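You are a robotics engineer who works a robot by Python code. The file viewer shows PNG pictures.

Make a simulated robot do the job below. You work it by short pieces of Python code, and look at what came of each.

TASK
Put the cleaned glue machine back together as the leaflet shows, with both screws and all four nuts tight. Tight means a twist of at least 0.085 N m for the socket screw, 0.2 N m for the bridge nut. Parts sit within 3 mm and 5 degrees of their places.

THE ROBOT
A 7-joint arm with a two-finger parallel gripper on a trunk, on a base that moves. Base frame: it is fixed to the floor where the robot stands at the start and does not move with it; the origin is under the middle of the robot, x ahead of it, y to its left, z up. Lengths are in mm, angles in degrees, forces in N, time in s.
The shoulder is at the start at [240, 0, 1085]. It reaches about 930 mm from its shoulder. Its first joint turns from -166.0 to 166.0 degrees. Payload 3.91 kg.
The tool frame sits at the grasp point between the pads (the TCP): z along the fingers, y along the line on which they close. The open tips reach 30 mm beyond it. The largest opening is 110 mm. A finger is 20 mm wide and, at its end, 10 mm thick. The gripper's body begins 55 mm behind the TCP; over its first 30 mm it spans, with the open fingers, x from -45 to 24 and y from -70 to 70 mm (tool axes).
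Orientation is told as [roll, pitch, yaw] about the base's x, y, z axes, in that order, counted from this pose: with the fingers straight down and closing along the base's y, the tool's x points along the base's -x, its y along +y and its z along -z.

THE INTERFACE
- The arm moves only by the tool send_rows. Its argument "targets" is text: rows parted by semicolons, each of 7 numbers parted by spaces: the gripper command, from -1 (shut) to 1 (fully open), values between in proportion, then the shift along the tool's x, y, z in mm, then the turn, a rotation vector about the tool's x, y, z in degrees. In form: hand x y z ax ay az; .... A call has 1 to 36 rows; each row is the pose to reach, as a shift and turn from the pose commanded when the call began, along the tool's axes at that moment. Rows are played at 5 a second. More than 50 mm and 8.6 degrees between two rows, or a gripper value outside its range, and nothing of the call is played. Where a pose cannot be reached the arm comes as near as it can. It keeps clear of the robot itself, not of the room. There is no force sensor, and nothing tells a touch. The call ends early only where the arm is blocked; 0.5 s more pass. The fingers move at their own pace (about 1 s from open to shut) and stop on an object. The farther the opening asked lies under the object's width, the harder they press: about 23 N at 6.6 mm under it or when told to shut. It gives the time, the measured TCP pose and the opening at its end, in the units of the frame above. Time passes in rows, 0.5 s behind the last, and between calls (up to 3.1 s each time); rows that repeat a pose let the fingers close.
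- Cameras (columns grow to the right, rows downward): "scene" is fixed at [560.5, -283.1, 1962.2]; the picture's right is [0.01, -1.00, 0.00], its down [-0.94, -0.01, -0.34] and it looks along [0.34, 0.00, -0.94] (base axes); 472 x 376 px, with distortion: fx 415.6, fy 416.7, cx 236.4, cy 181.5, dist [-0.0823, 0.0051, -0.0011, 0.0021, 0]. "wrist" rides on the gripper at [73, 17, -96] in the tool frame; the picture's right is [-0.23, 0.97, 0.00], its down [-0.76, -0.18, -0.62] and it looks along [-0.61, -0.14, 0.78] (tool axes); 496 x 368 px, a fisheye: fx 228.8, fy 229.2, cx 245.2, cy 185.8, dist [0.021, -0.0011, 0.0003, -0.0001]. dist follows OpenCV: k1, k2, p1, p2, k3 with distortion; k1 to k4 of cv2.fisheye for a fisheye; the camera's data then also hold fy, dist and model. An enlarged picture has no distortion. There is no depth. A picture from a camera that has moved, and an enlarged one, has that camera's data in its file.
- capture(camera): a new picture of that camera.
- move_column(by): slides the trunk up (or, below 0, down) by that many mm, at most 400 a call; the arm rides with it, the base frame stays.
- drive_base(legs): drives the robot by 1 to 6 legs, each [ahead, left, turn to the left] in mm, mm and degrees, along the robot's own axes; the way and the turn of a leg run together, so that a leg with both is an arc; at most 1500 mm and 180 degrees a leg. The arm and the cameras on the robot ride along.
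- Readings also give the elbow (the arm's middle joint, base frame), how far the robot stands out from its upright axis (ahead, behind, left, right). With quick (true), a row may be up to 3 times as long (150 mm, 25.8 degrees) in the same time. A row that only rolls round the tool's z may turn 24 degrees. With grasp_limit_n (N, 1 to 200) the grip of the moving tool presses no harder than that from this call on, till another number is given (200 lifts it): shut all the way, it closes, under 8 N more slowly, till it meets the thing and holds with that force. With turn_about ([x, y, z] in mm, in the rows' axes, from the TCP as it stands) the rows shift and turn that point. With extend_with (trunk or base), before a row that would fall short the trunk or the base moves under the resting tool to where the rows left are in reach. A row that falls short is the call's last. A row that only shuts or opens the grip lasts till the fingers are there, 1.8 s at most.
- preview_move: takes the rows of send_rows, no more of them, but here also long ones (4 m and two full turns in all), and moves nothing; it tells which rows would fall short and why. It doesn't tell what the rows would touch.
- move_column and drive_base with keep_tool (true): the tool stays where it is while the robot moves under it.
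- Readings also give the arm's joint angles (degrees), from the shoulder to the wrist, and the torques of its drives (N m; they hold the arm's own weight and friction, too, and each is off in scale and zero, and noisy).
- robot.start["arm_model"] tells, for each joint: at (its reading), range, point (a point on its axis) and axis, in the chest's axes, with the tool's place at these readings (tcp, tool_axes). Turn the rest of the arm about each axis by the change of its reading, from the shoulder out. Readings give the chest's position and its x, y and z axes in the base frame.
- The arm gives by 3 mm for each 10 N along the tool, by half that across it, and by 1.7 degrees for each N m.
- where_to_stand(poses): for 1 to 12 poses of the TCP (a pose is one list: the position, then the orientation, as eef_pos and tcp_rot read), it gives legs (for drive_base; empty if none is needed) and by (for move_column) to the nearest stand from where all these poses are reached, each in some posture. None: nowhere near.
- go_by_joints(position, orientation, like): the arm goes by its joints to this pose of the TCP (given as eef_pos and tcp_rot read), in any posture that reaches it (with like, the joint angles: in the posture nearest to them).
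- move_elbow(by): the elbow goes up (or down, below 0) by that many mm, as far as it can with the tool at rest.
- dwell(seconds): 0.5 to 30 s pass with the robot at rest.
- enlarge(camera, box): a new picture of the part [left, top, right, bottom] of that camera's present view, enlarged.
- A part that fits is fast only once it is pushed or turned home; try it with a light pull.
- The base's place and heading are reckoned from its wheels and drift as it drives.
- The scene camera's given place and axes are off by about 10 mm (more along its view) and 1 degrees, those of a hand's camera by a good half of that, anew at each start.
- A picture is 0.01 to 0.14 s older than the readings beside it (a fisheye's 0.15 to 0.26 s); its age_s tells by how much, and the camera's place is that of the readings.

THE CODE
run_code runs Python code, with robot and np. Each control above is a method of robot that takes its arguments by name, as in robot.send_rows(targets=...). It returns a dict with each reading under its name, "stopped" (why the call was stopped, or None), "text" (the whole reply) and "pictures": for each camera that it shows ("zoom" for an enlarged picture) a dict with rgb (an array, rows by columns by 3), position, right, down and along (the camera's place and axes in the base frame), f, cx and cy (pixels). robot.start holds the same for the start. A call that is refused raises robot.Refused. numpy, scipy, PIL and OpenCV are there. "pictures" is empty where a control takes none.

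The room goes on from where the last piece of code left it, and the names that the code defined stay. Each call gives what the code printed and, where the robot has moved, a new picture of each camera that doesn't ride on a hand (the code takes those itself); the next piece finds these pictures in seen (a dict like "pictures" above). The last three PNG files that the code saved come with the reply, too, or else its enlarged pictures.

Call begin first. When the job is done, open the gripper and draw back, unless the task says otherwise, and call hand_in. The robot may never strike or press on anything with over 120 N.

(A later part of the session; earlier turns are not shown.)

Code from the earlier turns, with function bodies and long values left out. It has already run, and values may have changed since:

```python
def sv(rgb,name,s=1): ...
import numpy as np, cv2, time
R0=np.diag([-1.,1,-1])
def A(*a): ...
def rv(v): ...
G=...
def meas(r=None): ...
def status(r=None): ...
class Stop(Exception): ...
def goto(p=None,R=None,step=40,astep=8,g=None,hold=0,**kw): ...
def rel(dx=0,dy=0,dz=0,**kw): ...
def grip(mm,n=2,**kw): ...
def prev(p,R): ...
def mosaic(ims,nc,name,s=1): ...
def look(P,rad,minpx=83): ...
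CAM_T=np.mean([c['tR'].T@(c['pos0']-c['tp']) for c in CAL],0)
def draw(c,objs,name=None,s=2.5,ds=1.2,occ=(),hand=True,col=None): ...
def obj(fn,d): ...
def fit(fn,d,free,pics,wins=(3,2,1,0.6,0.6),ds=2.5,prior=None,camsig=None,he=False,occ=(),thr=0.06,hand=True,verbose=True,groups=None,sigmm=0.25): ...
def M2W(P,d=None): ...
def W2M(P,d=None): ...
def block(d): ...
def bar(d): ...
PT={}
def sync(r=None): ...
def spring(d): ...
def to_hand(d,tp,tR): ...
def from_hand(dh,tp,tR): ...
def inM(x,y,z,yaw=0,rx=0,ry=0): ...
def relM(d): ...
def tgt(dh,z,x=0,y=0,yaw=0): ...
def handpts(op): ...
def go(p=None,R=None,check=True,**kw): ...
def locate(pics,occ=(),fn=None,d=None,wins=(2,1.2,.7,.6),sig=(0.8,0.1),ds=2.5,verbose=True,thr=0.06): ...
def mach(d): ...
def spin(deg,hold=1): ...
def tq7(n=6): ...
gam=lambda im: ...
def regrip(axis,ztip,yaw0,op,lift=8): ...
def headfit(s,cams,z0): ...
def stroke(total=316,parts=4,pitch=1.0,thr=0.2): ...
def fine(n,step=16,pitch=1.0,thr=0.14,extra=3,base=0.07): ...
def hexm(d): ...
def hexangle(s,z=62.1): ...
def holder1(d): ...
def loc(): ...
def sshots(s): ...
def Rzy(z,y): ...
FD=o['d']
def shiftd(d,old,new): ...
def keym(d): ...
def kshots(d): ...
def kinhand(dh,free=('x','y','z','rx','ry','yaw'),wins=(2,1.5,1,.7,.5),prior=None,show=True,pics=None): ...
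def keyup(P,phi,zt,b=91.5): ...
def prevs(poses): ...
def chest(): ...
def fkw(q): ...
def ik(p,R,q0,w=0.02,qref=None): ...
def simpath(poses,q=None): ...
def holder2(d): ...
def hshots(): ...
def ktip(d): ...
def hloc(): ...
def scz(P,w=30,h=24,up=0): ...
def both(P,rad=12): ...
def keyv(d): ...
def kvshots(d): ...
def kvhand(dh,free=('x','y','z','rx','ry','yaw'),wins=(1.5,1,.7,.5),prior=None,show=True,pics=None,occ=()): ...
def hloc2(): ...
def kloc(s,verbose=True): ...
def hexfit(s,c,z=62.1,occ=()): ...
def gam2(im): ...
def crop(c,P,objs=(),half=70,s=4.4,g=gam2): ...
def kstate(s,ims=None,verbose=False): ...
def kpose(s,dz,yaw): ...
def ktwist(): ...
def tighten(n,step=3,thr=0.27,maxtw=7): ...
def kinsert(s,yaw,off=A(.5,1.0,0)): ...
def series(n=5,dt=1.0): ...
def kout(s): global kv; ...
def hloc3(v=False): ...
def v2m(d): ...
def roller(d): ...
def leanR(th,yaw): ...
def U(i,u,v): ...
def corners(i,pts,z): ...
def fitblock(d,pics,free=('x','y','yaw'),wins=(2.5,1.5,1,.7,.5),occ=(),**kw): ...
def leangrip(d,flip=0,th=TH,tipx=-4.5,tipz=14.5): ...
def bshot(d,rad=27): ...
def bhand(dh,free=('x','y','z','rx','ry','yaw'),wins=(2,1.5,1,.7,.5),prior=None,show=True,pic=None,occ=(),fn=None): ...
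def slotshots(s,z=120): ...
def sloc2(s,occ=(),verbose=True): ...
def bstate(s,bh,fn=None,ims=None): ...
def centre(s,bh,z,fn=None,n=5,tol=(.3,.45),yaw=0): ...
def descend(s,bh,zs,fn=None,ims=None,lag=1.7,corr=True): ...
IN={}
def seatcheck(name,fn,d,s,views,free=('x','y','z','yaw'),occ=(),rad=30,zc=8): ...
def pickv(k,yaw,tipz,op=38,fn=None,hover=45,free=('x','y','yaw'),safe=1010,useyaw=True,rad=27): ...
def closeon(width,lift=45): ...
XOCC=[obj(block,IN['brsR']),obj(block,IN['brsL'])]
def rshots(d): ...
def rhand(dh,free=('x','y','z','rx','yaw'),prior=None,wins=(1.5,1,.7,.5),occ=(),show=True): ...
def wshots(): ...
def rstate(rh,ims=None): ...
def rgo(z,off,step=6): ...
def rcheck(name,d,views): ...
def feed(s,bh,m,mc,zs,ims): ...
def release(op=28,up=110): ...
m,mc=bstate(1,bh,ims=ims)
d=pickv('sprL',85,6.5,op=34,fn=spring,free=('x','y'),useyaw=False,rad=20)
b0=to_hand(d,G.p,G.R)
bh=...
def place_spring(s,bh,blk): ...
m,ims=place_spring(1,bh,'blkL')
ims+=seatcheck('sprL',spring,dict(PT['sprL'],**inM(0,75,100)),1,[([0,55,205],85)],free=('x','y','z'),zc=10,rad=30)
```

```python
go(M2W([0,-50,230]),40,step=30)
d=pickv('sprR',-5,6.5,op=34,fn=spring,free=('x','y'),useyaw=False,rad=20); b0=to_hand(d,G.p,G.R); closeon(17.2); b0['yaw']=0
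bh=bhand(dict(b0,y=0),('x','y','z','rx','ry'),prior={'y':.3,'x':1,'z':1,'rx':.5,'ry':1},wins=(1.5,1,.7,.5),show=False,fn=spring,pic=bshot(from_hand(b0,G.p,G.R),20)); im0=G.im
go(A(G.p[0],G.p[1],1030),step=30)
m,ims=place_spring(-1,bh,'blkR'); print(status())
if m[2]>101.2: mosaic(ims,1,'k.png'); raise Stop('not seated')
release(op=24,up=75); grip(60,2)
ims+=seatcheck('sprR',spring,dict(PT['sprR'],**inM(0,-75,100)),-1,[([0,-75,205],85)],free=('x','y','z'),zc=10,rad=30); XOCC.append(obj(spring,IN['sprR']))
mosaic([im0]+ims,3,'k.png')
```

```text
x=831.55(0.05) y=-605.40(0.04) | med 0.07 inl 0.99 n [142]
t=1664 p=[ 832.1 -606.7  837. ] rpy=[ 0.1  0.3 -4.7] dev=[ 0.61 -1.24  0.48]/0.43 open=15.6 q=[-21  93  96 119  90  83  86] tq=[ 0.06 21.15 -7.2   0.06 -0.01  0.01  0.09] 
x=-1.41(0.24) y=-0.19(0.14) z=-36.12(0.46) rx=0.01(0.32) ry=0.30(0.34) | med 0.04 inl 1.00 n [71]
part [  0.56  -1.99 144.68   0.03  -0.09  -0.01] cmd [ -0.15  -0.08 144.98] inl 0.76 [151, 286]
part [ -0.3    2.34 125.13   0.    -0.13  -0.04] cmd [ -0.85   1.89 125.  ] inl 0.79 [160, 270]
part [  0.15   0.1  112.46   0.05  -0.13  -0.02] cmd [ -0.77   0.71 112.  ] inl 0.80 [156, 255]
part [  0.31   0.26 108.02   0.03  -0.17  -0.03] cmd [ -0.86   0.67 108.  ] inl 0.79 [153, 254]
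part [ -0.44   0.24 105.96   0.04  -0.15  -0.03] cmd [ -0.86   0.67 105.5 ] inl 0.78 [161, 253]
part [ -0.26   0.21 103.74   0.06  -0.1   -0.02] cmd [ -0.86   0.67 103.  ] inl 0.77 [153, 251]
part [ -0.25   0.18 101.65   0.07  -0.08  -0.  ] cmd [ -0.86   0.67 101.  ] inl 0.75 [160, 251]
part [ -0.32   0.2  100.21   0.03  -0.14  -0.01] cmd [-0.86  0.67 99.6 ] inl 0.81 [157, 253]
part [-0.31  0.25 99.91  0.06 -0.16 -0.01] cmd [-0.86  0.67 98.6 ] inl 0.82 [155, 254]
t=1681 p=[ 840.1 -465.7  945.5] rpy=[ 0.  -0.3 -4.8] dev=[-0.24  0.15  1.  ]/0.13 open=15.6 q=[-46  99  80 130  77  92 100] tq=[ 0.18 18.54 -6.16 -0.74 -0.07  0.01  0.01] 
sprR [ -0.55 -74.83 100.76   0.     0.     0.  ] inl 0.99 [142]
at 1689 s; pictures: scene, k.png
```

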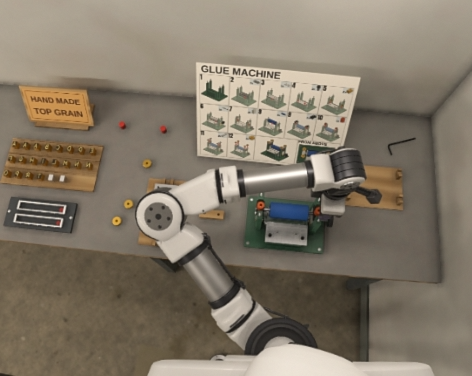

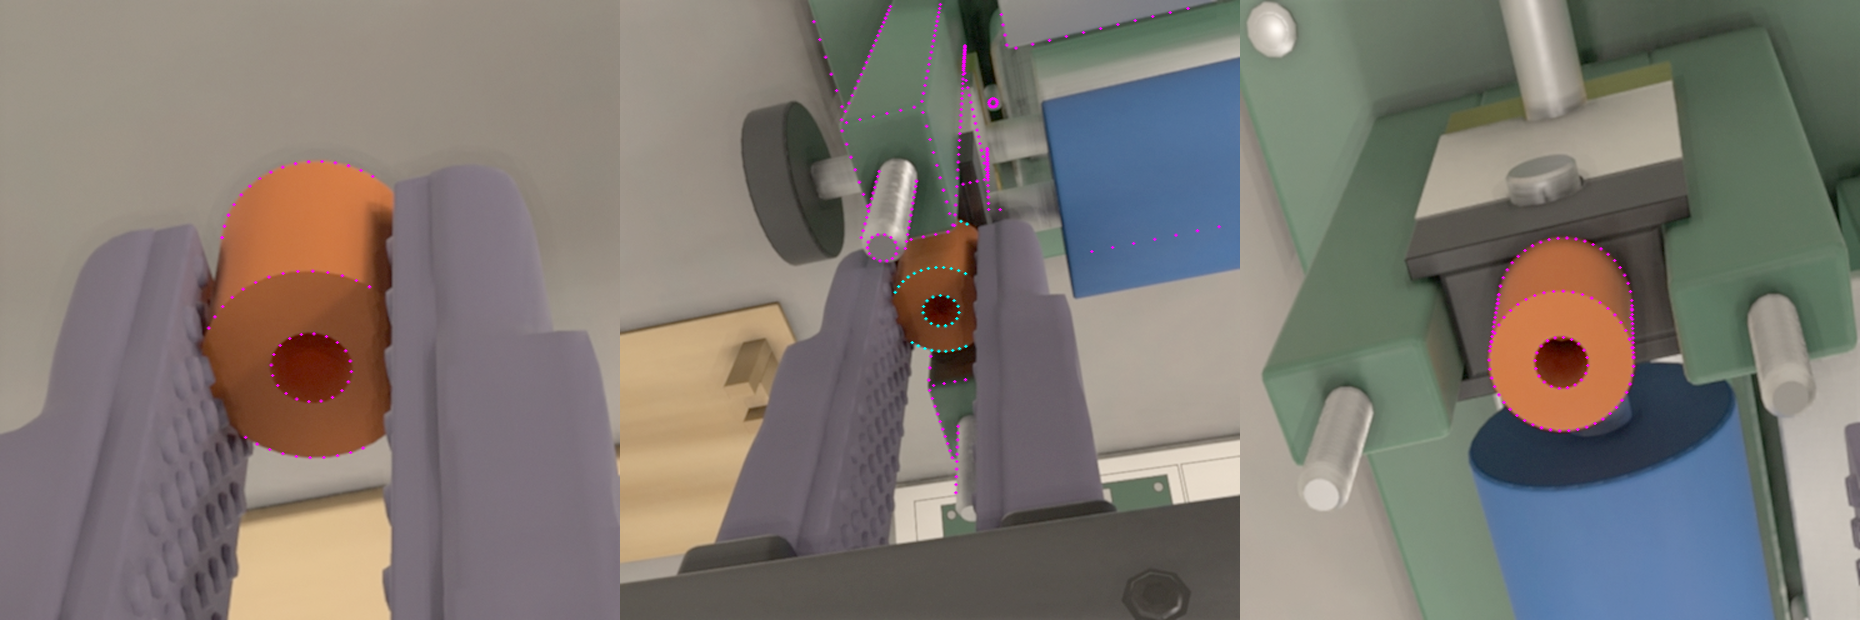

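```python
for k in ('bar1','bar2'): PT[k].update(z=820,L=76,W=20)
def pickbar(k,occ=()):
    global bh
    d=PT[k]; go([880,-150,1030],85,step=35); go(A(d['x'],d['y'],1000),d['yaw'],step=35); grip(27,2)
    go(A(d['x'],d['y'],868),d['yaw'],step=25)
    pic=bshot(dict(d,h=0),45); o=fit(bar,d,['x','y','yaw'],[pic],wins=(3,2,1.2,.7,.5),ds=1,thr=.04,sigmm=.18,occ=occ); d=PT[k]=o['d']
    G.im0=draw(dict(pic,rgb=gam(pic['rgb'])),[obj(bar,d)],None,1.25,ds=1.5)
    if o['inl']<0.7: sv(G.im0,'k.png'); raise Stop('poor fit')
    go(A(d['x'],d['y'],853),d['yaw'],step=6); G.contact=True; goto(A(d['x'],d['y'],844.8),step=3,hold=3); print(status())
    b0=to_hand(d,G.p,G.R); b0=bhand(b0,('x','y','z'),fn=bar,pic=bshot(dict(d,h=0),45),show=False)
    if not(-26.3<b0['z']<-23.5 and abs(b0['y'])<1.6): sv(G.im,'k.png'); raise Stop('adjust')
    closeon(19.7)
    bh=bhand(dict(b0,y=0),prior={'y':.3,'x':1,'z':1,'rx':.4,'yaw':.5,'ry':.7},wins=(1.5,1,.7,.5),show=False,fn=bar,pic=bshot(dict(from_hand(b0,G.p,G.R),h=0),45))
pickbar('bar2'); mosaic([G.im0,G.im],2,'k.png',1.4)
```

```text
x=897.27(0.05) y=-50.02(0.05) yaw=84.66(0.11) | med 0.12 inl 0.84 n [181]
t=1699 p=[897.2 -51.3 845.2] rpy=[ 0.   0.1 84.6] dev=[-0.07 -1.28  0.4 ]/0.12 open=26.7 q=[-90  91  94 106  90  86  79] tq=[-0.25 24.06 -7.89 -0.34 -0.03  0.    0.08] 
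x=0.53(0.07) y=-0.10(0.05) z=-25.35(0.16) | med 0.08 inl 0.78 n [185]
t=1701 p=[897.2 -51.3 845.2] rpy=[ 0.   0.1 84.6] dev=[-0.07 -1.28  0.4 ]/0.12 open=19.5 q=[-90  91  94 106  90  86  79] tq=[ 0.08 23.5  -7.73 -0.2  -0.07  0.02  0.07] 
x=0.46(0.15) y=-0.02(0.08) z=-25.36(0.34) rx=0.05(0.37) ry=0.04(0.31) yaw=0.06(0.12) | med 0.07 inl 0.81 n [134]
at 1703 s; pictures: scene, k.png
```

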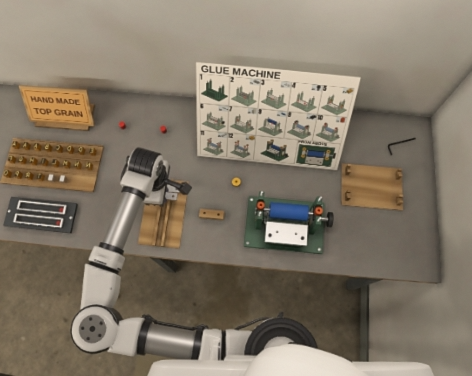

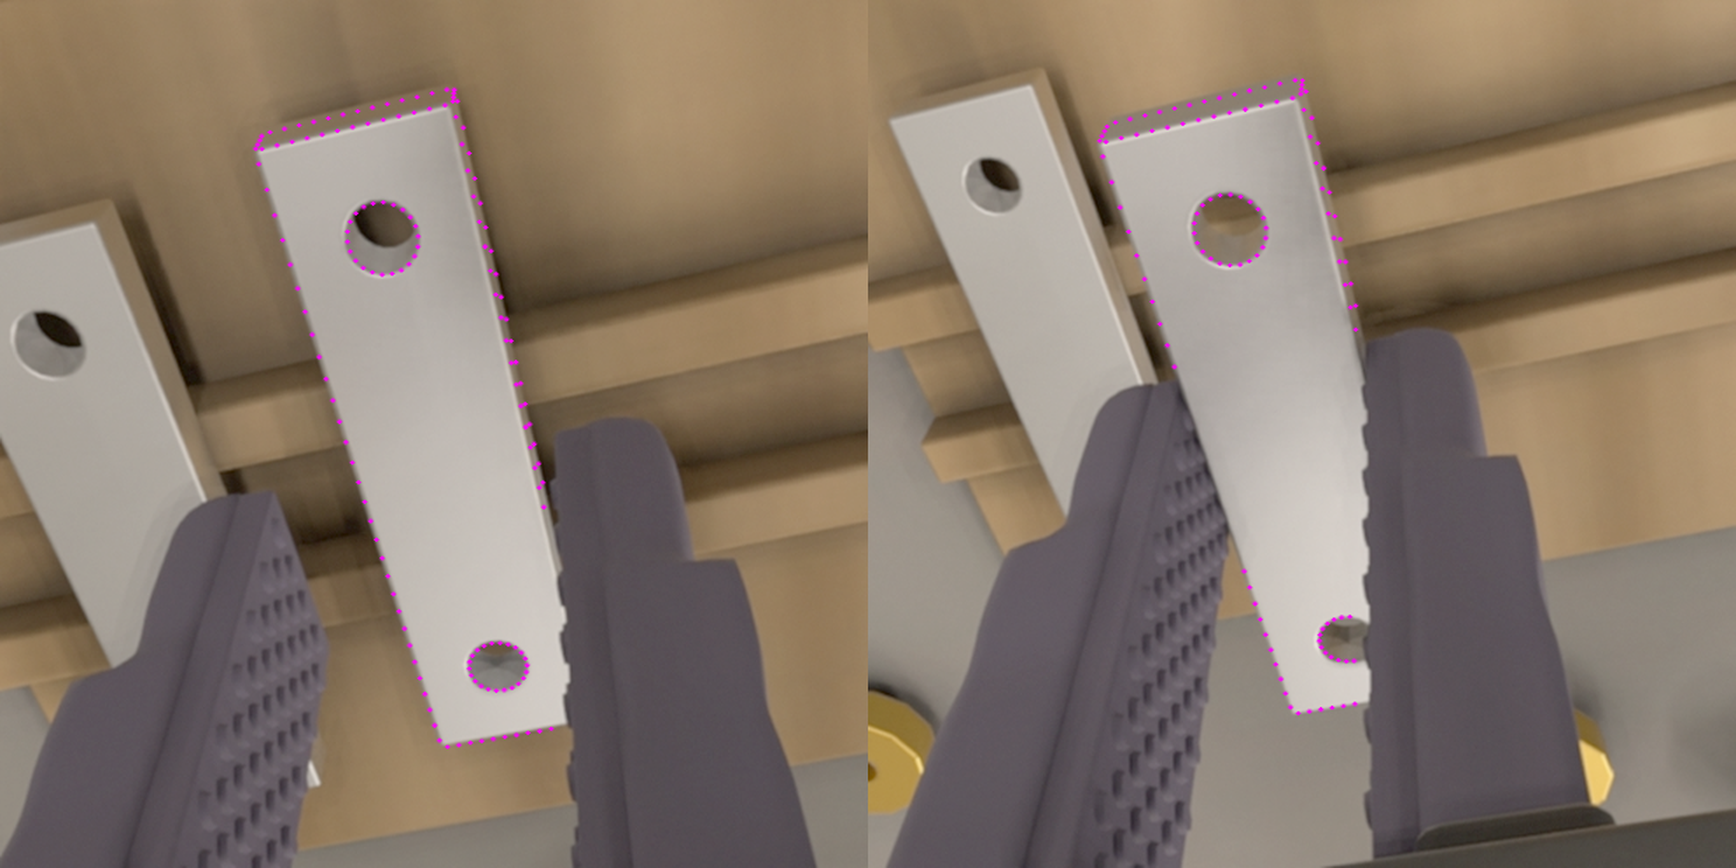

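```python
def barhand(bh): return bhand(bh,('x','z','ry'),prior={'x':.5,'z':.5,'ry':2},wins=(1.5,1,.7,.5),show=False,fn=bar,pic=bshot(dict(from_hand(bh,G.p,G.R),h=0),45),occ=[obj(mach,to_hand(FD,*meas()))])
def place_bar(s,bh):
    go(A(G.p[0],G.p[1],1020),step=30); go([880,-200,1020],60,step=35); go(*tgt(bh,190,0,s*75),step=30); go(*tgt(bh,168,0,s*75),step=10); offs=[]
    m,mc=bstate(s,bh,bar); offs.append(m[:2]-mc[:2])
    for z in (160,155,153):
        off=-np.mean(offs,0); goto(*tgt(bh,z,off[0],s*75+off[1]),step=3,hold=3); ims=[]; m,mc=bstate(s,bh,bar,ims); offs.append(m[:2]-mc[:2])
    G.contact=True; off=-np.mean(offs,0)
    for z in (150,148,145.5,141,134,128.5,126,124.8):
        goto(*tgt(bh,z,off[0],s*75+off[1]),step=1.5,hold=3); m,mc=bstate(s,bh,bar,ims)
        b2=barhand(bh)
        if m[2]-mc[2]>1.4 or abs(b2['ry']-bh['ry'])>2.5: break
    return m,[ims[0],ims[-1],G.im]
m,ims=place_bar(-1,bh); print(status()); mosaic(ims,3,'k.png')
```

```text
part [  0.93  -0.37 168.52   0.02   0.01   0.01] cmd [  0.06  -0.03 168.04] inl 0.74 [94, 242]
part [  0.1    0.46 160.41  -0.01   0.02   0.04] cmd [ -0.88   0.34 160.  ] inl 0.82 [79, 214]
part [  0.41  -0.92 155.94   0.02   0.03   0.03] cmd [ -0.93   0.11 155.  ] inl 0.82 [88, 214]
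part [ -0.55  -0.41 153.55   0.01   0.02   0.01] cmd [ -1.06   0.41 153.  ] inl 0.83 [81, 212]
part [  0.     0.01 150.31   0.03   0.01   0.03] cmd [ -0.93   0.52 150.  ] inl 0.83 [82, 212]
x=0.19(0.08) z=-24.96(0.17) ry=-0.20(0.21) | med 0.11 inl 0.75 n [153]
part [  0.16  -0.34 148.24  -0.     0.     0.01] cmd [ -0.93   0.52 148.  ] inl 0.83 [80, 209]
x=0.17(0.08) z=-24.98(0.17) ry=-0.18(0.23) | med 0.11 inl 0.71 n [154]
part [  0.27  -0.25 145.62   0.01   0.01   0.03] cmd [ -0.93   0.52 145.5 ] inl 0.83 [75, 209]
x=0.13(0.08) z=-24.95(0.16) ry=0.11(0.19) | med 0.10 inl 0.82 n [157]
part [  0.08   0.74 141.43   0.02   0.     0.03] cmd [ -0.93   0.52 141.  ] inl 0.79 [104, 223]
x=0.05(0.09) z=-24.89(0.18) ry=0.18(0.21) | med 0.13 inl 0.71 n [137]
part [  0.29   0.09 134.42   0.04  -0.06   0.  ] cmd [ -0.93   0.52 134.  ] inl 0.81 [108, 221]
x=0.14(0.08) z=-25.00(0.18) ry=0.05(0.23) | med 0.12 inl 0.74 n [137]
part [  0.48   0.21 129.39   0.03  -0.07   0.02] cmd [ -0.93   0.52 128.5 ] inl 0.82 [116, 225]
x=0.11(0.08) z=-24.94(0.18) ry=0.22(0.23) | med 0.09 inl 0.77 n [133]
part [  0.43   0.27 127.67   0.06  -0.03   0.02] cmd [ -0.93   0.52 126.  ] inl 0.84 [119, 222]
x=0.12(0.08) z=-24.96(0.18) ry=0.31(0.25) | med 0.11 inl 0.74 n [135]
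t=1723 p=[ 838.9 -466.6  962. ] rpy=[ 0.   0.  -4.9] dev=[ 0.35 -0.6   0.87]/0.11 open=19.5 q=[-47 102  78 129  73  91 101] tq=[ 0.24 17.53 -5.77 -1.08 -0.08 -0.03  0.07]
at 1723 s; pictures: scene, k.png
```

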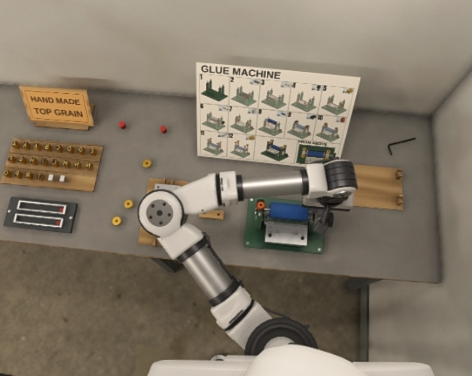

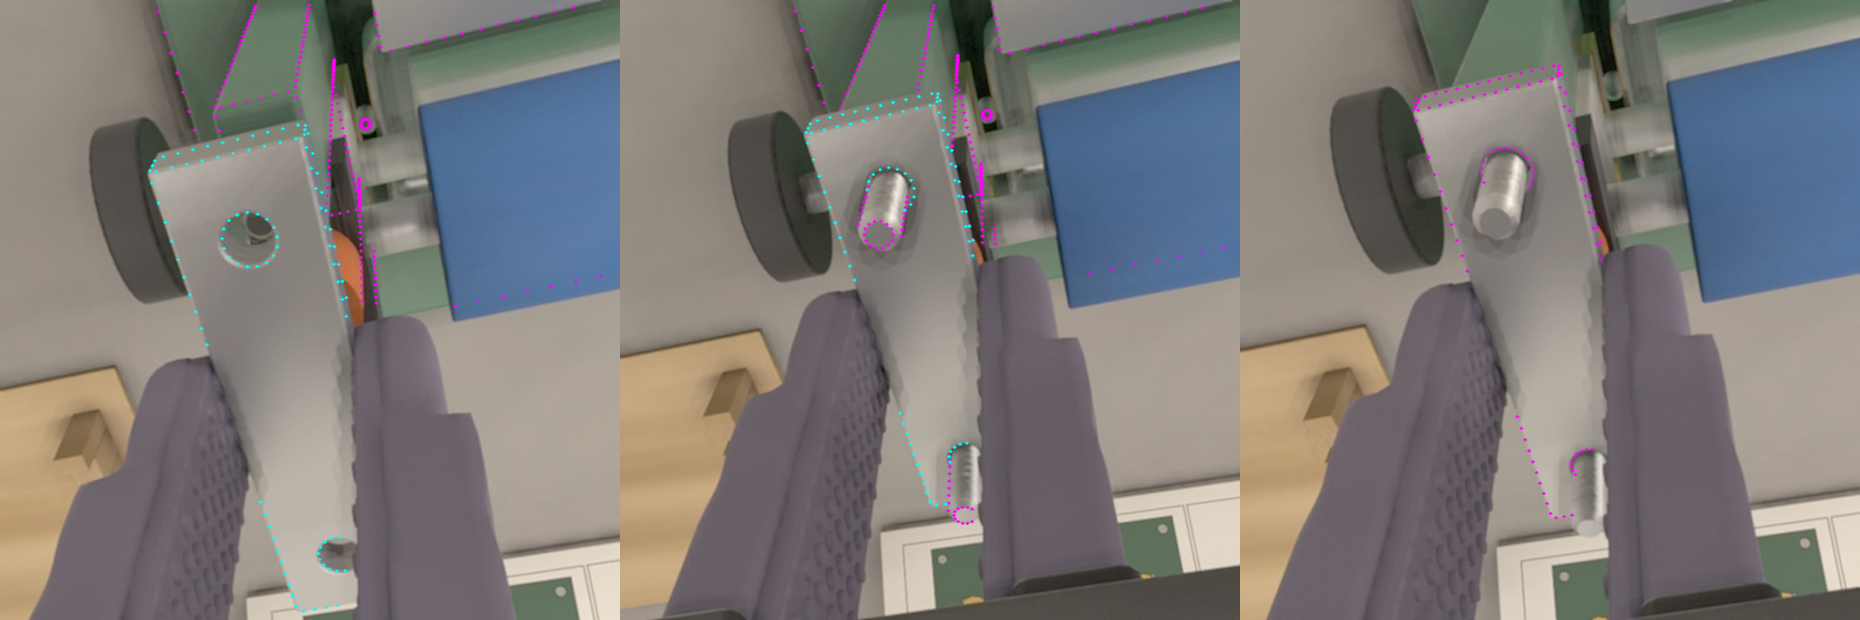

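```python
rel(dz=-1.0,hold=3); m,mc=bstate(-1,bh,bar); rel(dz=1.5,hold=1)
release(op=28,up=65); grip(70,2)
ims=seatcheck('barR',bar,dict(PT['bar2'],**inM(0,-75,127)),-1,[([0,-75,205],85),([-20,-75,205],175)],free=('x','y','z','yaw','ry'),zc=0,rad=45)
# side view from the right
Rl=rv([0,0,85])@rv([0,-50,0])@R0
cp=M2W([0,-175,140]); p=cp-Rl@CAM_T; print(p,Rl[:,2],prev(p,Rl)); P=handpts(70)@Rl.T+p; Pm=W2M(P); print(Pm.min(0),Pm.max(0))
mosaic(ims,2,'k.png',1.4)
```

```text
part [  0.43   0.26 127.68   0.06  -0.04   0.02] cmd [ -0.93   0.52 125.  ] inl 0.85 [117, 223]
barR [ -0.53 -74.82 127.71   0.     0.72   0.21] inl 0.74 [181, 161]
[ 858.54 -447.81  943.7 ] [ 0.07  0.76 -0.64] every row is in reach
[ -55.18 -273.12  106.98] [ 88.92 -25.12 328.18]
at 1736 s; pictures: scene, k.png
```

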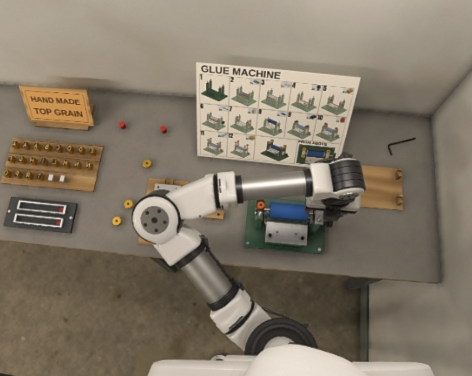

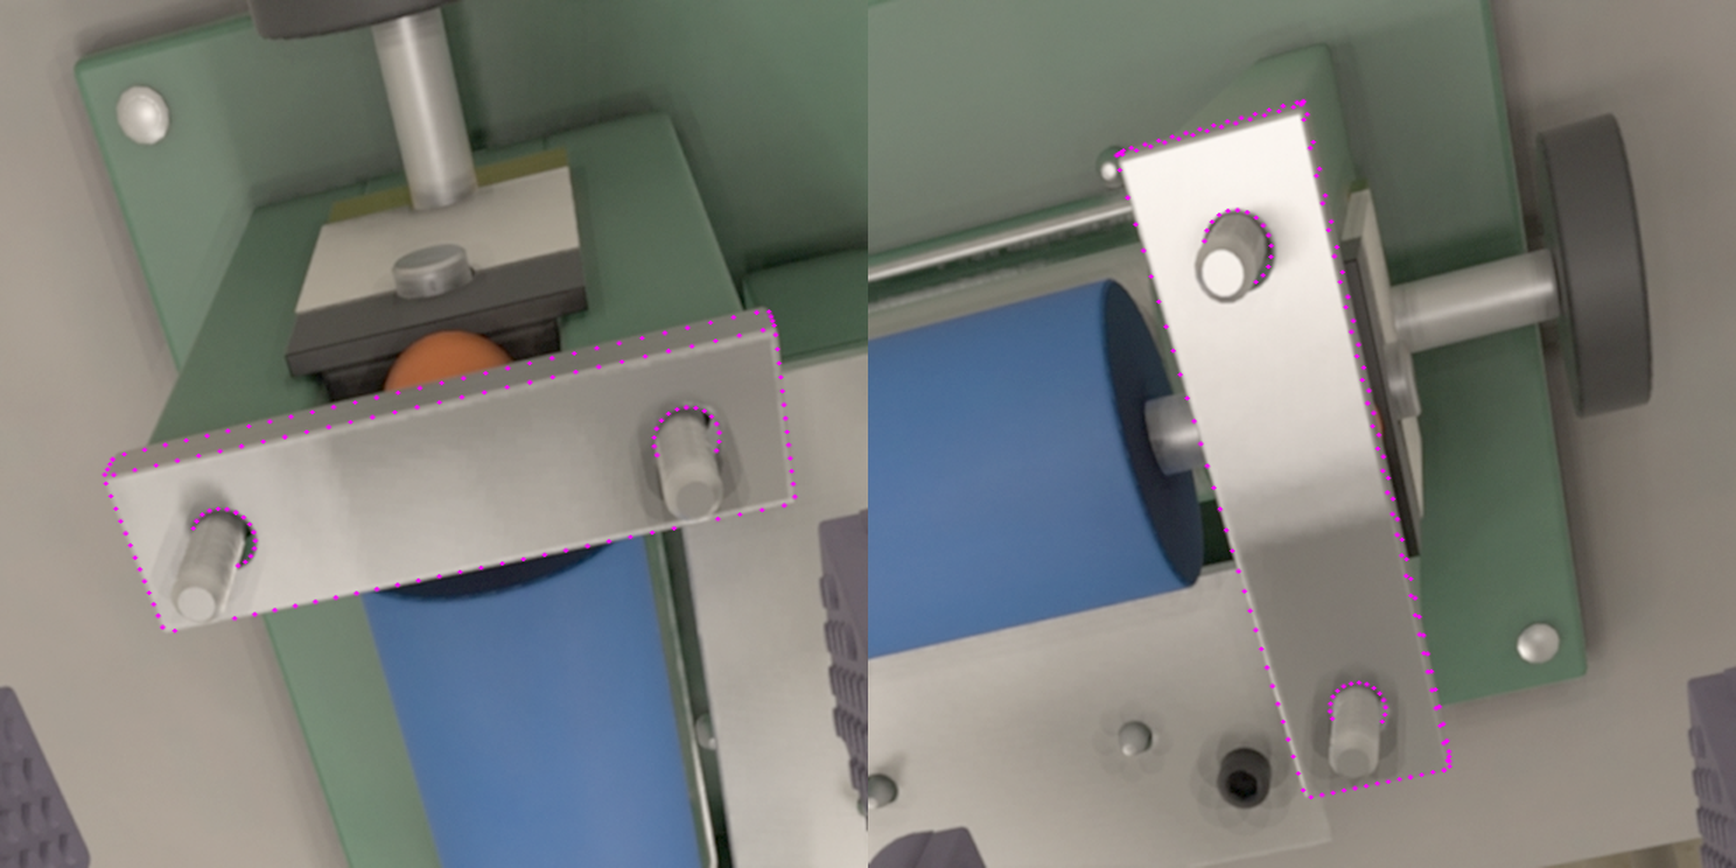

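```python
def sideview(s,dist=275,z=128):
    Rl=rv([0,0,FD['yaw']+(90 if s<0 else 270)])@rv([0,-45,0])@R0
    cp=M2W([0,s*dist,z]); p=cp-Rl@CAM_T; Pm=W2M(handpts(110)@Rl.T+p); print('hand box in M',Pm.min(0),Pm.max(0))
    return p,Rl
p,Rl=sideview(-1); grip(110,3)
go(A(p[0],p[1],1040),85,step=30); go(A(p[0],p[1],1020),Rl,astep=6); go(p,Rl,step=20); print(status(),G.r['elbow'])
pics=[look(M2W([0,-75,118]),42),look(M2W([0,-75,75]),85),look(M2W([-22,-81,120]),14),look(M2W([22,-81,120]),14)]
mosaic([gam(c['rgb']) for c in pics],2,'k.png',1.9); SVR=pics
```

```text
hand box in M [ -56.2  -362.74   83.17] [  89.8  -127.27  318.63]
t=1745 p=[ 850.3 -549.5  918.5] rpy=[  0.3 -44.1  84.7] dev=[ 0.6  -1.07 -2.69]/0.93 open=110.1 q=[ -3 115 111 107  69 109   0] tq=[ 0.26 23.29 -6.39 -1.53 -0.01  0.56  0.09]  [836.0, -358.7, 1209.7]
at 1745 s; pictures: scene, k.png
```

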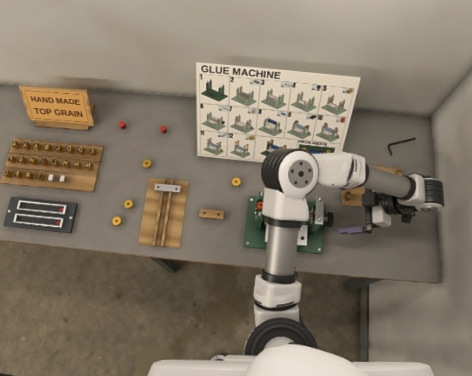

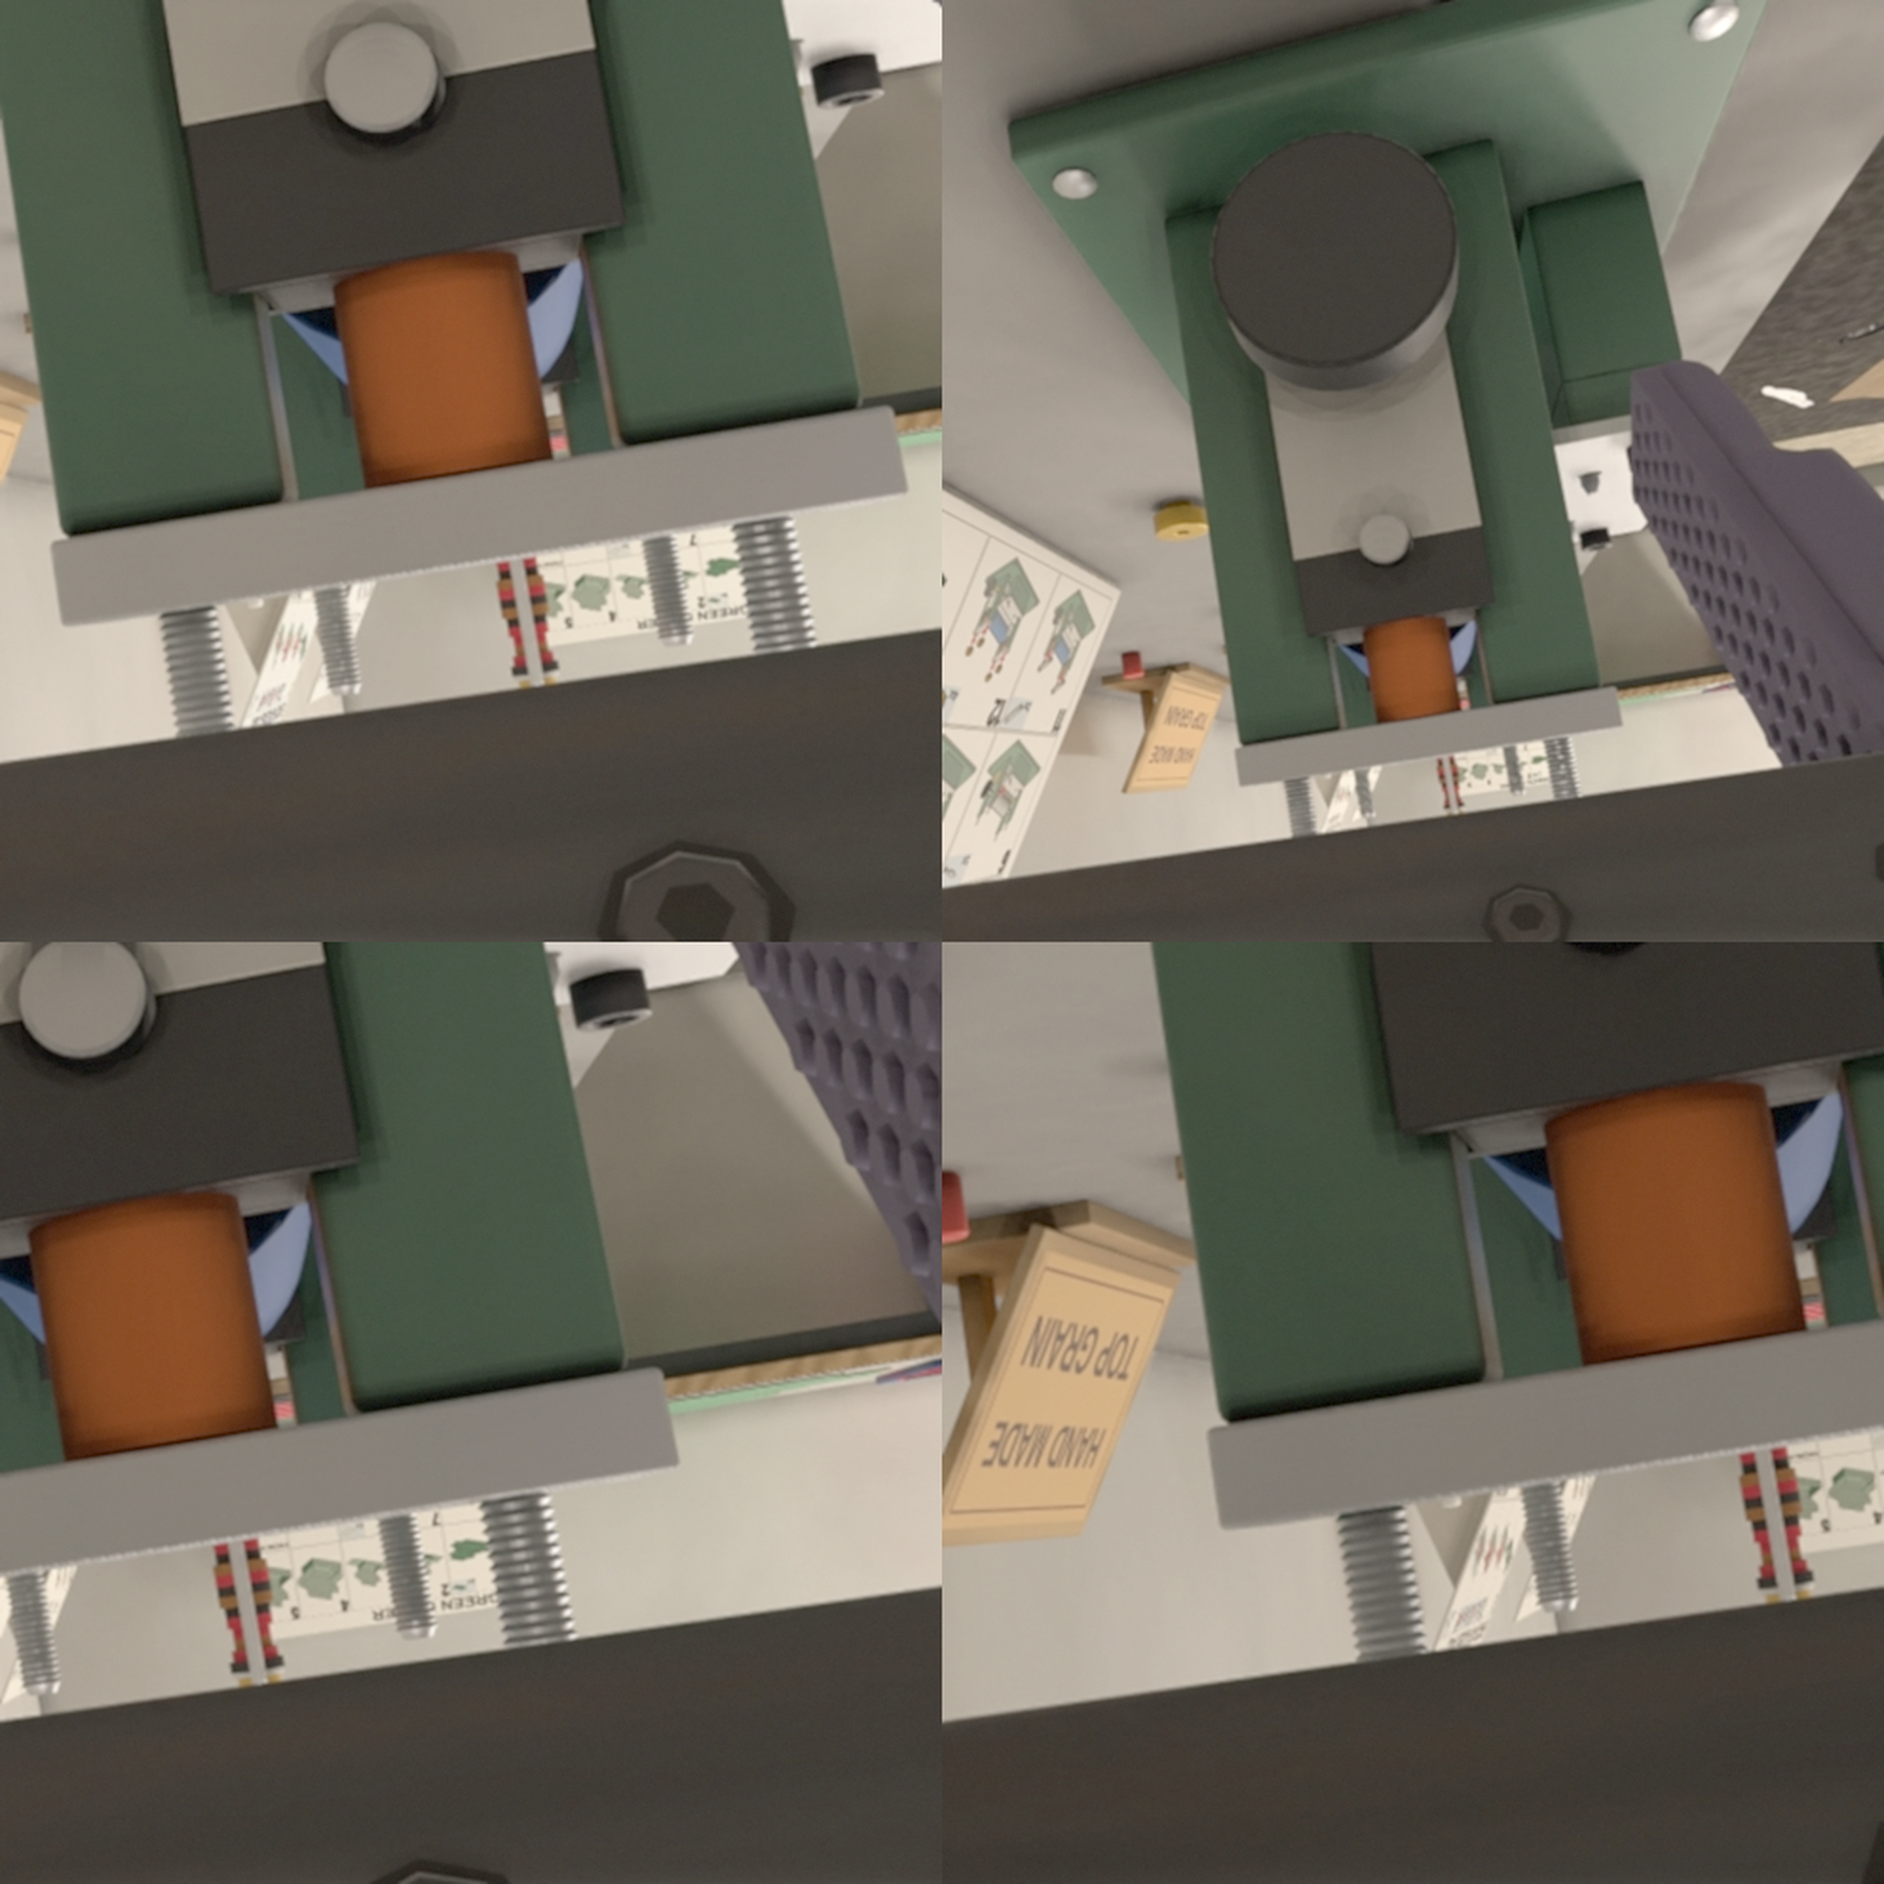

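```python
print(status()); G.r=robot.dwell(seconds=1); print(status())
go(A(G.p[0],G.p[1],1020),step=20); go(A(G.p[0],G.p[1],1040),85,astep=6); grip(60,2)
IN['barR'].update(t=7,ry=0); XOCC.append(obj(bar,IN['barR'])); PT['bar1']['t']=7
pickbar('bar1'); im0=G.im
m,ims=place_bar(1,bh); print(status()); mosaic([im0]+ims,2,'k.png')
```

```text
t=1745 p=[ 850.3 -549.5  918.5] rpy=[  0.3 -44.1  84.7] dev=[ 0.6  -1.07 -2.69]/0.93 open=110.1 q=[ -3 115 111 107  69 109   0] tq=[ 0.26 23.29 -6.39 -1.53 -0.01  0.56  0.09] 
t=1746 p=[ 850.3 -549.5  918.5] rpy=[  0.3 -44.1  84.7] dev=[ 0.6  -1.07 -2.69]/0.93 open=110.1 q=[ -3 115 111 107  69 109   0] tq=[ 0.09 23.46 -6.16 -1.75 -0.06  0.53  0.09] 
PROBLEM None t=1755 p=[ 878.5 -148.6 1020.9] rpy=[-0.1  1.  84.8] dev=[-1.5  1.4 -9.1]/1.02 open=59.6 q=[-87 104  75 114  70  97  65] tq=[ 0.23 21.25 -7.21 -1.57  0.05 -0.05  0.02]  | ["joints allow a turn about the tool's z of: [110.0, -60.0]"]
Traceback (most recent call last):
  File "code168", line 4, in <module>
    pickbar('bar1'); im0=G.im
    ~~~~~~~^^^^^^^^
  File "code164", line 4, in pickbar
    d=PT[k]; go([880,-150,1030],85,step=35); go(A(d['x'],d['y'],1000),d['yaw'],step=35); grip(27,2)
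             ~~^^^^^^^^^^^^^^^^^^^^^^^^^^^^
  File "code60", line 3, in go
    kw.setdefault('hold',3); kw.setdefault('tol',(9,3)); r=(lin if check else goto)(p,R,**kw)
                                                           ~~~~~~~~~~~~~~~~~~~~~~~~^^^^^^^^^^
Stop: None
at 1755 s; pictures: scene
```

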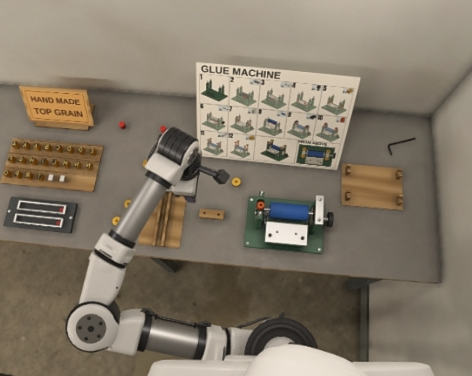

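```python
G.r=robot.dwell(seconds=1); print(G.r['text']); sync()
for p,y in (([850,-300,1030],85),([850,-400,1025],-5),([850,-390,1025],55),([840,-380,1025],115),([835,-400,1025],175)):
    go(p,y); tp,tR,cams=locate(wshots(),fn=mach,occ=XOCC); print(status())
```

```text
t: 1756.4
eef_pos: [878.5, -149.0, 1020.9]
tcp_rot: [-0.1, 1.0, 84.8]
opening: 59.6
joint angles: [-87.2, 104.1, 74.6, 113.8, 69.9, 97.4, 65.1]
joint torques: [-0.07, 20.14, -7.14, -1.38, -0.02, -0.01, 0.12]
elbow: [554.2, 2.0, 1164.1]
trunk travel left (down, up): [-584.0, 98.0]
robot x, y, heading: [262.7, -342.5, -0.2]
stands out: [673.0, 340.0, 417.0, 340.0]
chest position: [403.6, -341.3, 1068.5]
chest axes: [[1.0, -0.0021, 0.0], [0.0021, 1.0, 0.0], [0.0, 0.0, 1.0]]
locate: true-cmd [ 0.23 -1.33  0.96] [ 0.08 -0.11  0.01] E [ 0.19 -0.97  0.63  0.11 -0.06 -0.09] med 0.14 inl 0.74 [293, 311]
t=1758 p=[ 850.6 -301.4 1030.6] rpy=[ 0.   0.1 85.2] dev=[ 0.15 -0.68  0.22]/0.10 open=59.6 q=[-76 110  71 126  62  92  40] tq=[-0.47 16.55 -6.25 -2.57 -0.05 -0.05  0.12] 
locate: true-cmd [ 1.74 -0.21 -0.74] [0.29 0.32 0.18] E [ 1.38 -0.23 -0.56  0.12  0.36  0.1 ] med 0.35 inl 0.43 [288, 240]
t=1761 p=[ 850.6 -400.1 1024.2] rpy=[ 0.3 -0.2 -4.9] dev=[ 0.31 -0.06 -0.32]/0.24 open=59.6 q=[-57 104  69 126  67  98 111] tq=[-0.04 19.   -6.47 -2.16 -0.06 -0.01  0.01] 
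locate: true-cmd [1.79 0.08 0.76] [ 0.08  0.01 -0.06] E [ 0.66  0.37  0.78  0.01 -0.   -0.21] med 0.17 inl 0.67 [301, 370]
t=1763 p=[ 851.7 -389.9 1023.5] rpy=[ 0.1 -0.1 55.2] dev=[ 1.19  0.08 -1.06]/0.17 open=59.6 q=[-61 110  72 126  63  92  56] tq=[-0.01 17.21 -6.48 -2.12  0.05  0.04  0.11] 
locate: true-cmd [ 1.1  -0.55  0.34] [ 0.02  0.07 -0.04] E [ 0.73  0.18  0.15 -0.03  0.01  0.02] med 0.14 inl 0.73 [286, 295]
t=1766 p=[ 840.8 -381.6 1024.4] rpy=[  0.1  -0.1 114.9] dev=[ 0.65 -1.28 -0.47]/0.14 open=59.6 q=[-64 110  71 128  62  92  -4] tq=[ 0.33 16.18 -6.13 -2.62  0.    0.    0.15] 
locate: true-cmd [ 1.15 -0.41 -0.61] [-0.06  0.18  0.1 ] E [ 0.63 -0.62 -0.09 -0.02  0.16  0.03] med 0.15 inl 0.77 [309, 192]
t=1768 p=[ 836.4 -398.8 1024.4] rpy=[  0.1   0.  175. ] dev=[ 1.16  1.   -0.51]/0.09 open=59.6 q=[-61 112  71 129  62  90 -66] tq=[-0.22 16.15 -6.39 -2.64  0.1   0.02  0.15]
at 1768 s; pictures: scene, 2865_zoom.png, 2868_zoom.png, 2869_zoom.png
```

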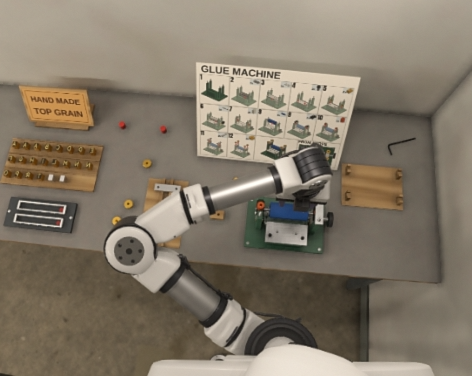

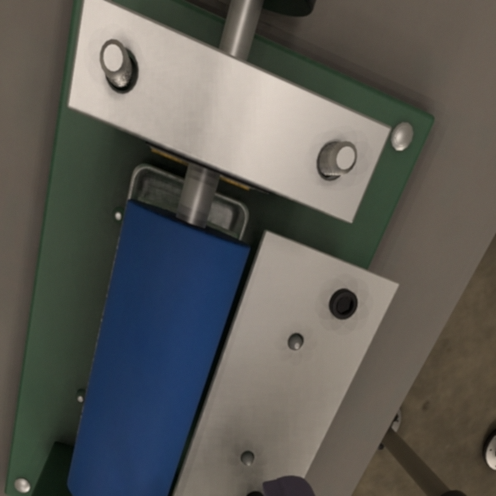

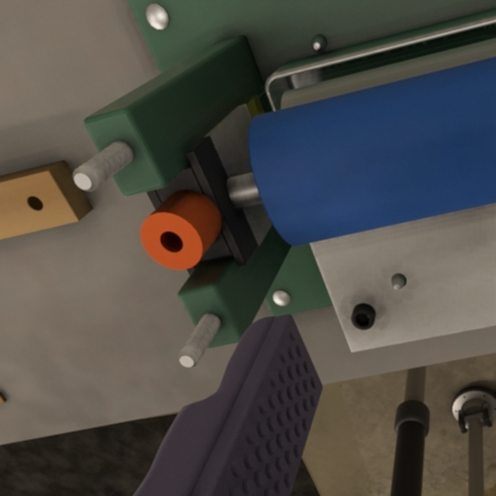

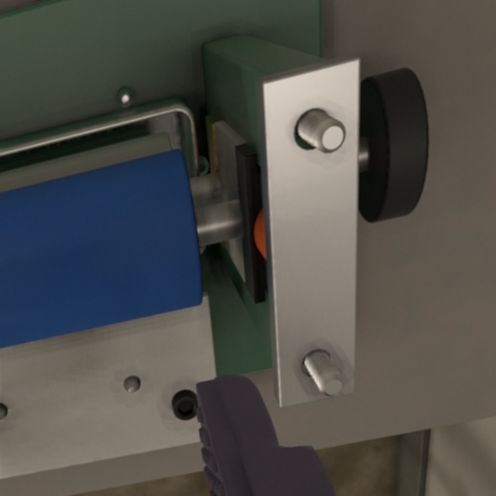

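```python
go([850,-300,1030],110,step=35)
pickbar('bar1'); im0=G.im
m,ims=place_bar(1,bh); print(status()); mosaic([im0]+ims,2,'k.png')
```

```text
x=934.30(0.05) y=-50.49(0.05) yaw=85.43(0.11) | med 0.15 inl 0.83 n [202]
t=1781 p=[935.1 -49.9 845.8] rpy=[ 0.1  0.2 85.5] dev=[0.8  0.59 1.  ]/0.23 open=26.8 q=[-84  90  93  99  90  87  79] tq=[-0.19 25.09 -7.88  0.04 -0.04  0.01  0.11] 
x=-0.40(0.07) y=0.30(0.04) z=-25.18(0.16) | med 0.08 inl 0.73 n [203]
t=1784 p=[935.  -49.9 845.9] rpy=[ 0.1  0.2 85.5] dev=[0.7  0.59 1.1 ]/0.23 open=19.4 q=[-84  90  93  99  90  87  79] tq=[-0.14 24.9  -8.06 -0.04  0.01 -0.06  0.05] 
x=-0.19(0.13) y=-0.17(0.07) z=-25.75(0.31) rx=0.20(0.36) ry=-0.12(0.28) yaw=0.18(0.11) | med 0.07 inl 0.75 n [159]
part [  1.41  -0.27 167.98   0.16  -0.08  -0.12] cmd [  0.08   0.   168.  ] inl 0.69 [126, 331]
part [ -0.04  -0.55 160.5    0.15  -0.02  -0.14] cmd [ -1.33   0.27 160.  ] inl 0.69 [106, 306]
part [  0.09  -0.31 154.71   0.11  -0.04  -0.11] cmd [ -1.3    0.55 155.  ] inl 0.69 [114, 322]
part [  0.08  -0.44 152.3    0.14  -0.04  -0.12] cmd [ -1.34   0.65 153.  ] inl 0.74 [109, 318]
part [ -0.01   0.69 150.05   0.13  -0.04  -0.12] cmd [ -1.36   0.76 150.  ] inl 0.74 [112, 336]
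x=-0.52(0.07) z=-25.39(0.15) ry=-0.52(0.19) | med 0.06 inl 0.91 n [141]
part [  0.21   0.48 148.02   0.18   0.04  -0.15] cmd [ -1.36   0.76 148.  ] inl 0.72 [120, 334]
x=-0.12(0.08) z=-25.60(0.17) ry=0.14(0.20) | med 0.09 inl 0.73 n [156]
part [  0.15   0.61 145.3    0.13  -0.06  -0.11] cmd [ -1.36   0.76 145.5 ] inl 0.74 [107, 327]
x=-0.11(0.08) z=-25.63(0.16) ry=0.07(0.19) | med 0.08 inl 0.77 n [156]
part [ -0.13   0.57 140.84   0.05  -0.16  -0.05] cmd [ -1.36   0.76 141.  ] inl 0.76 [141, 352]
x=-0.58(0.07) z=-25.29(0.17) ry=-0.17(0.22) | med 0.06 inl 0.78 n [133]
part [ -0.22   0.47 134.04   0.19  -0.07  -0.12] cmd [ -1.36   0.76 134.  ] inl 0.78 [135, 355]
x=-0.54(0.07) z=-25.32(0.17) ry=-0.17(0.26) | med 0.08 inl 0.73 n [131]
part [ -0.07   0.5  128.48   0.18  -0.08  -0.11] cmd [ -1.36   0.76 128.5 ] inl 0.77 [140, 360]
x=-0.55(0.08) z=-25.33(0.18) ry=-0.17(0.27) | med 0.09 inl 0.73 n [131]
part [  0.01   0.48 127.31   0.22  -0.06  -0.1 ] cmd [ -1.36   0.76 126.  ] inl 0.78 [149, 363]
x=-0.52(0.08) z=-25.42(0.19) ry=-0.12(0.27) | med 0.11 inl 0.68 n [136]
part [ -0.     0.48 127.29   0.25  -0.07  -0.11] cmd [ -1.36   0.76 124.8 ] inl 0.77 [148, 360]
x=-0.01(0.08) z=-25.78(0.18) ry=0.03(0.25) | med 0.10 inl 0.75 n [126]
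t=1806 p=[ 852.9 -316.6  963.2] rpy=[ 0.1  0.1 -5.2] dev=[ 1.14 -0.47  2.88]/0.32 open=19.4 q=[-71  99  76 131  75  94 124] tq=[-0.26 17.41 -5.25 -1.2  -0.02 -0.03  0.04]
at 1806 s; pictures: scene, k.png
```

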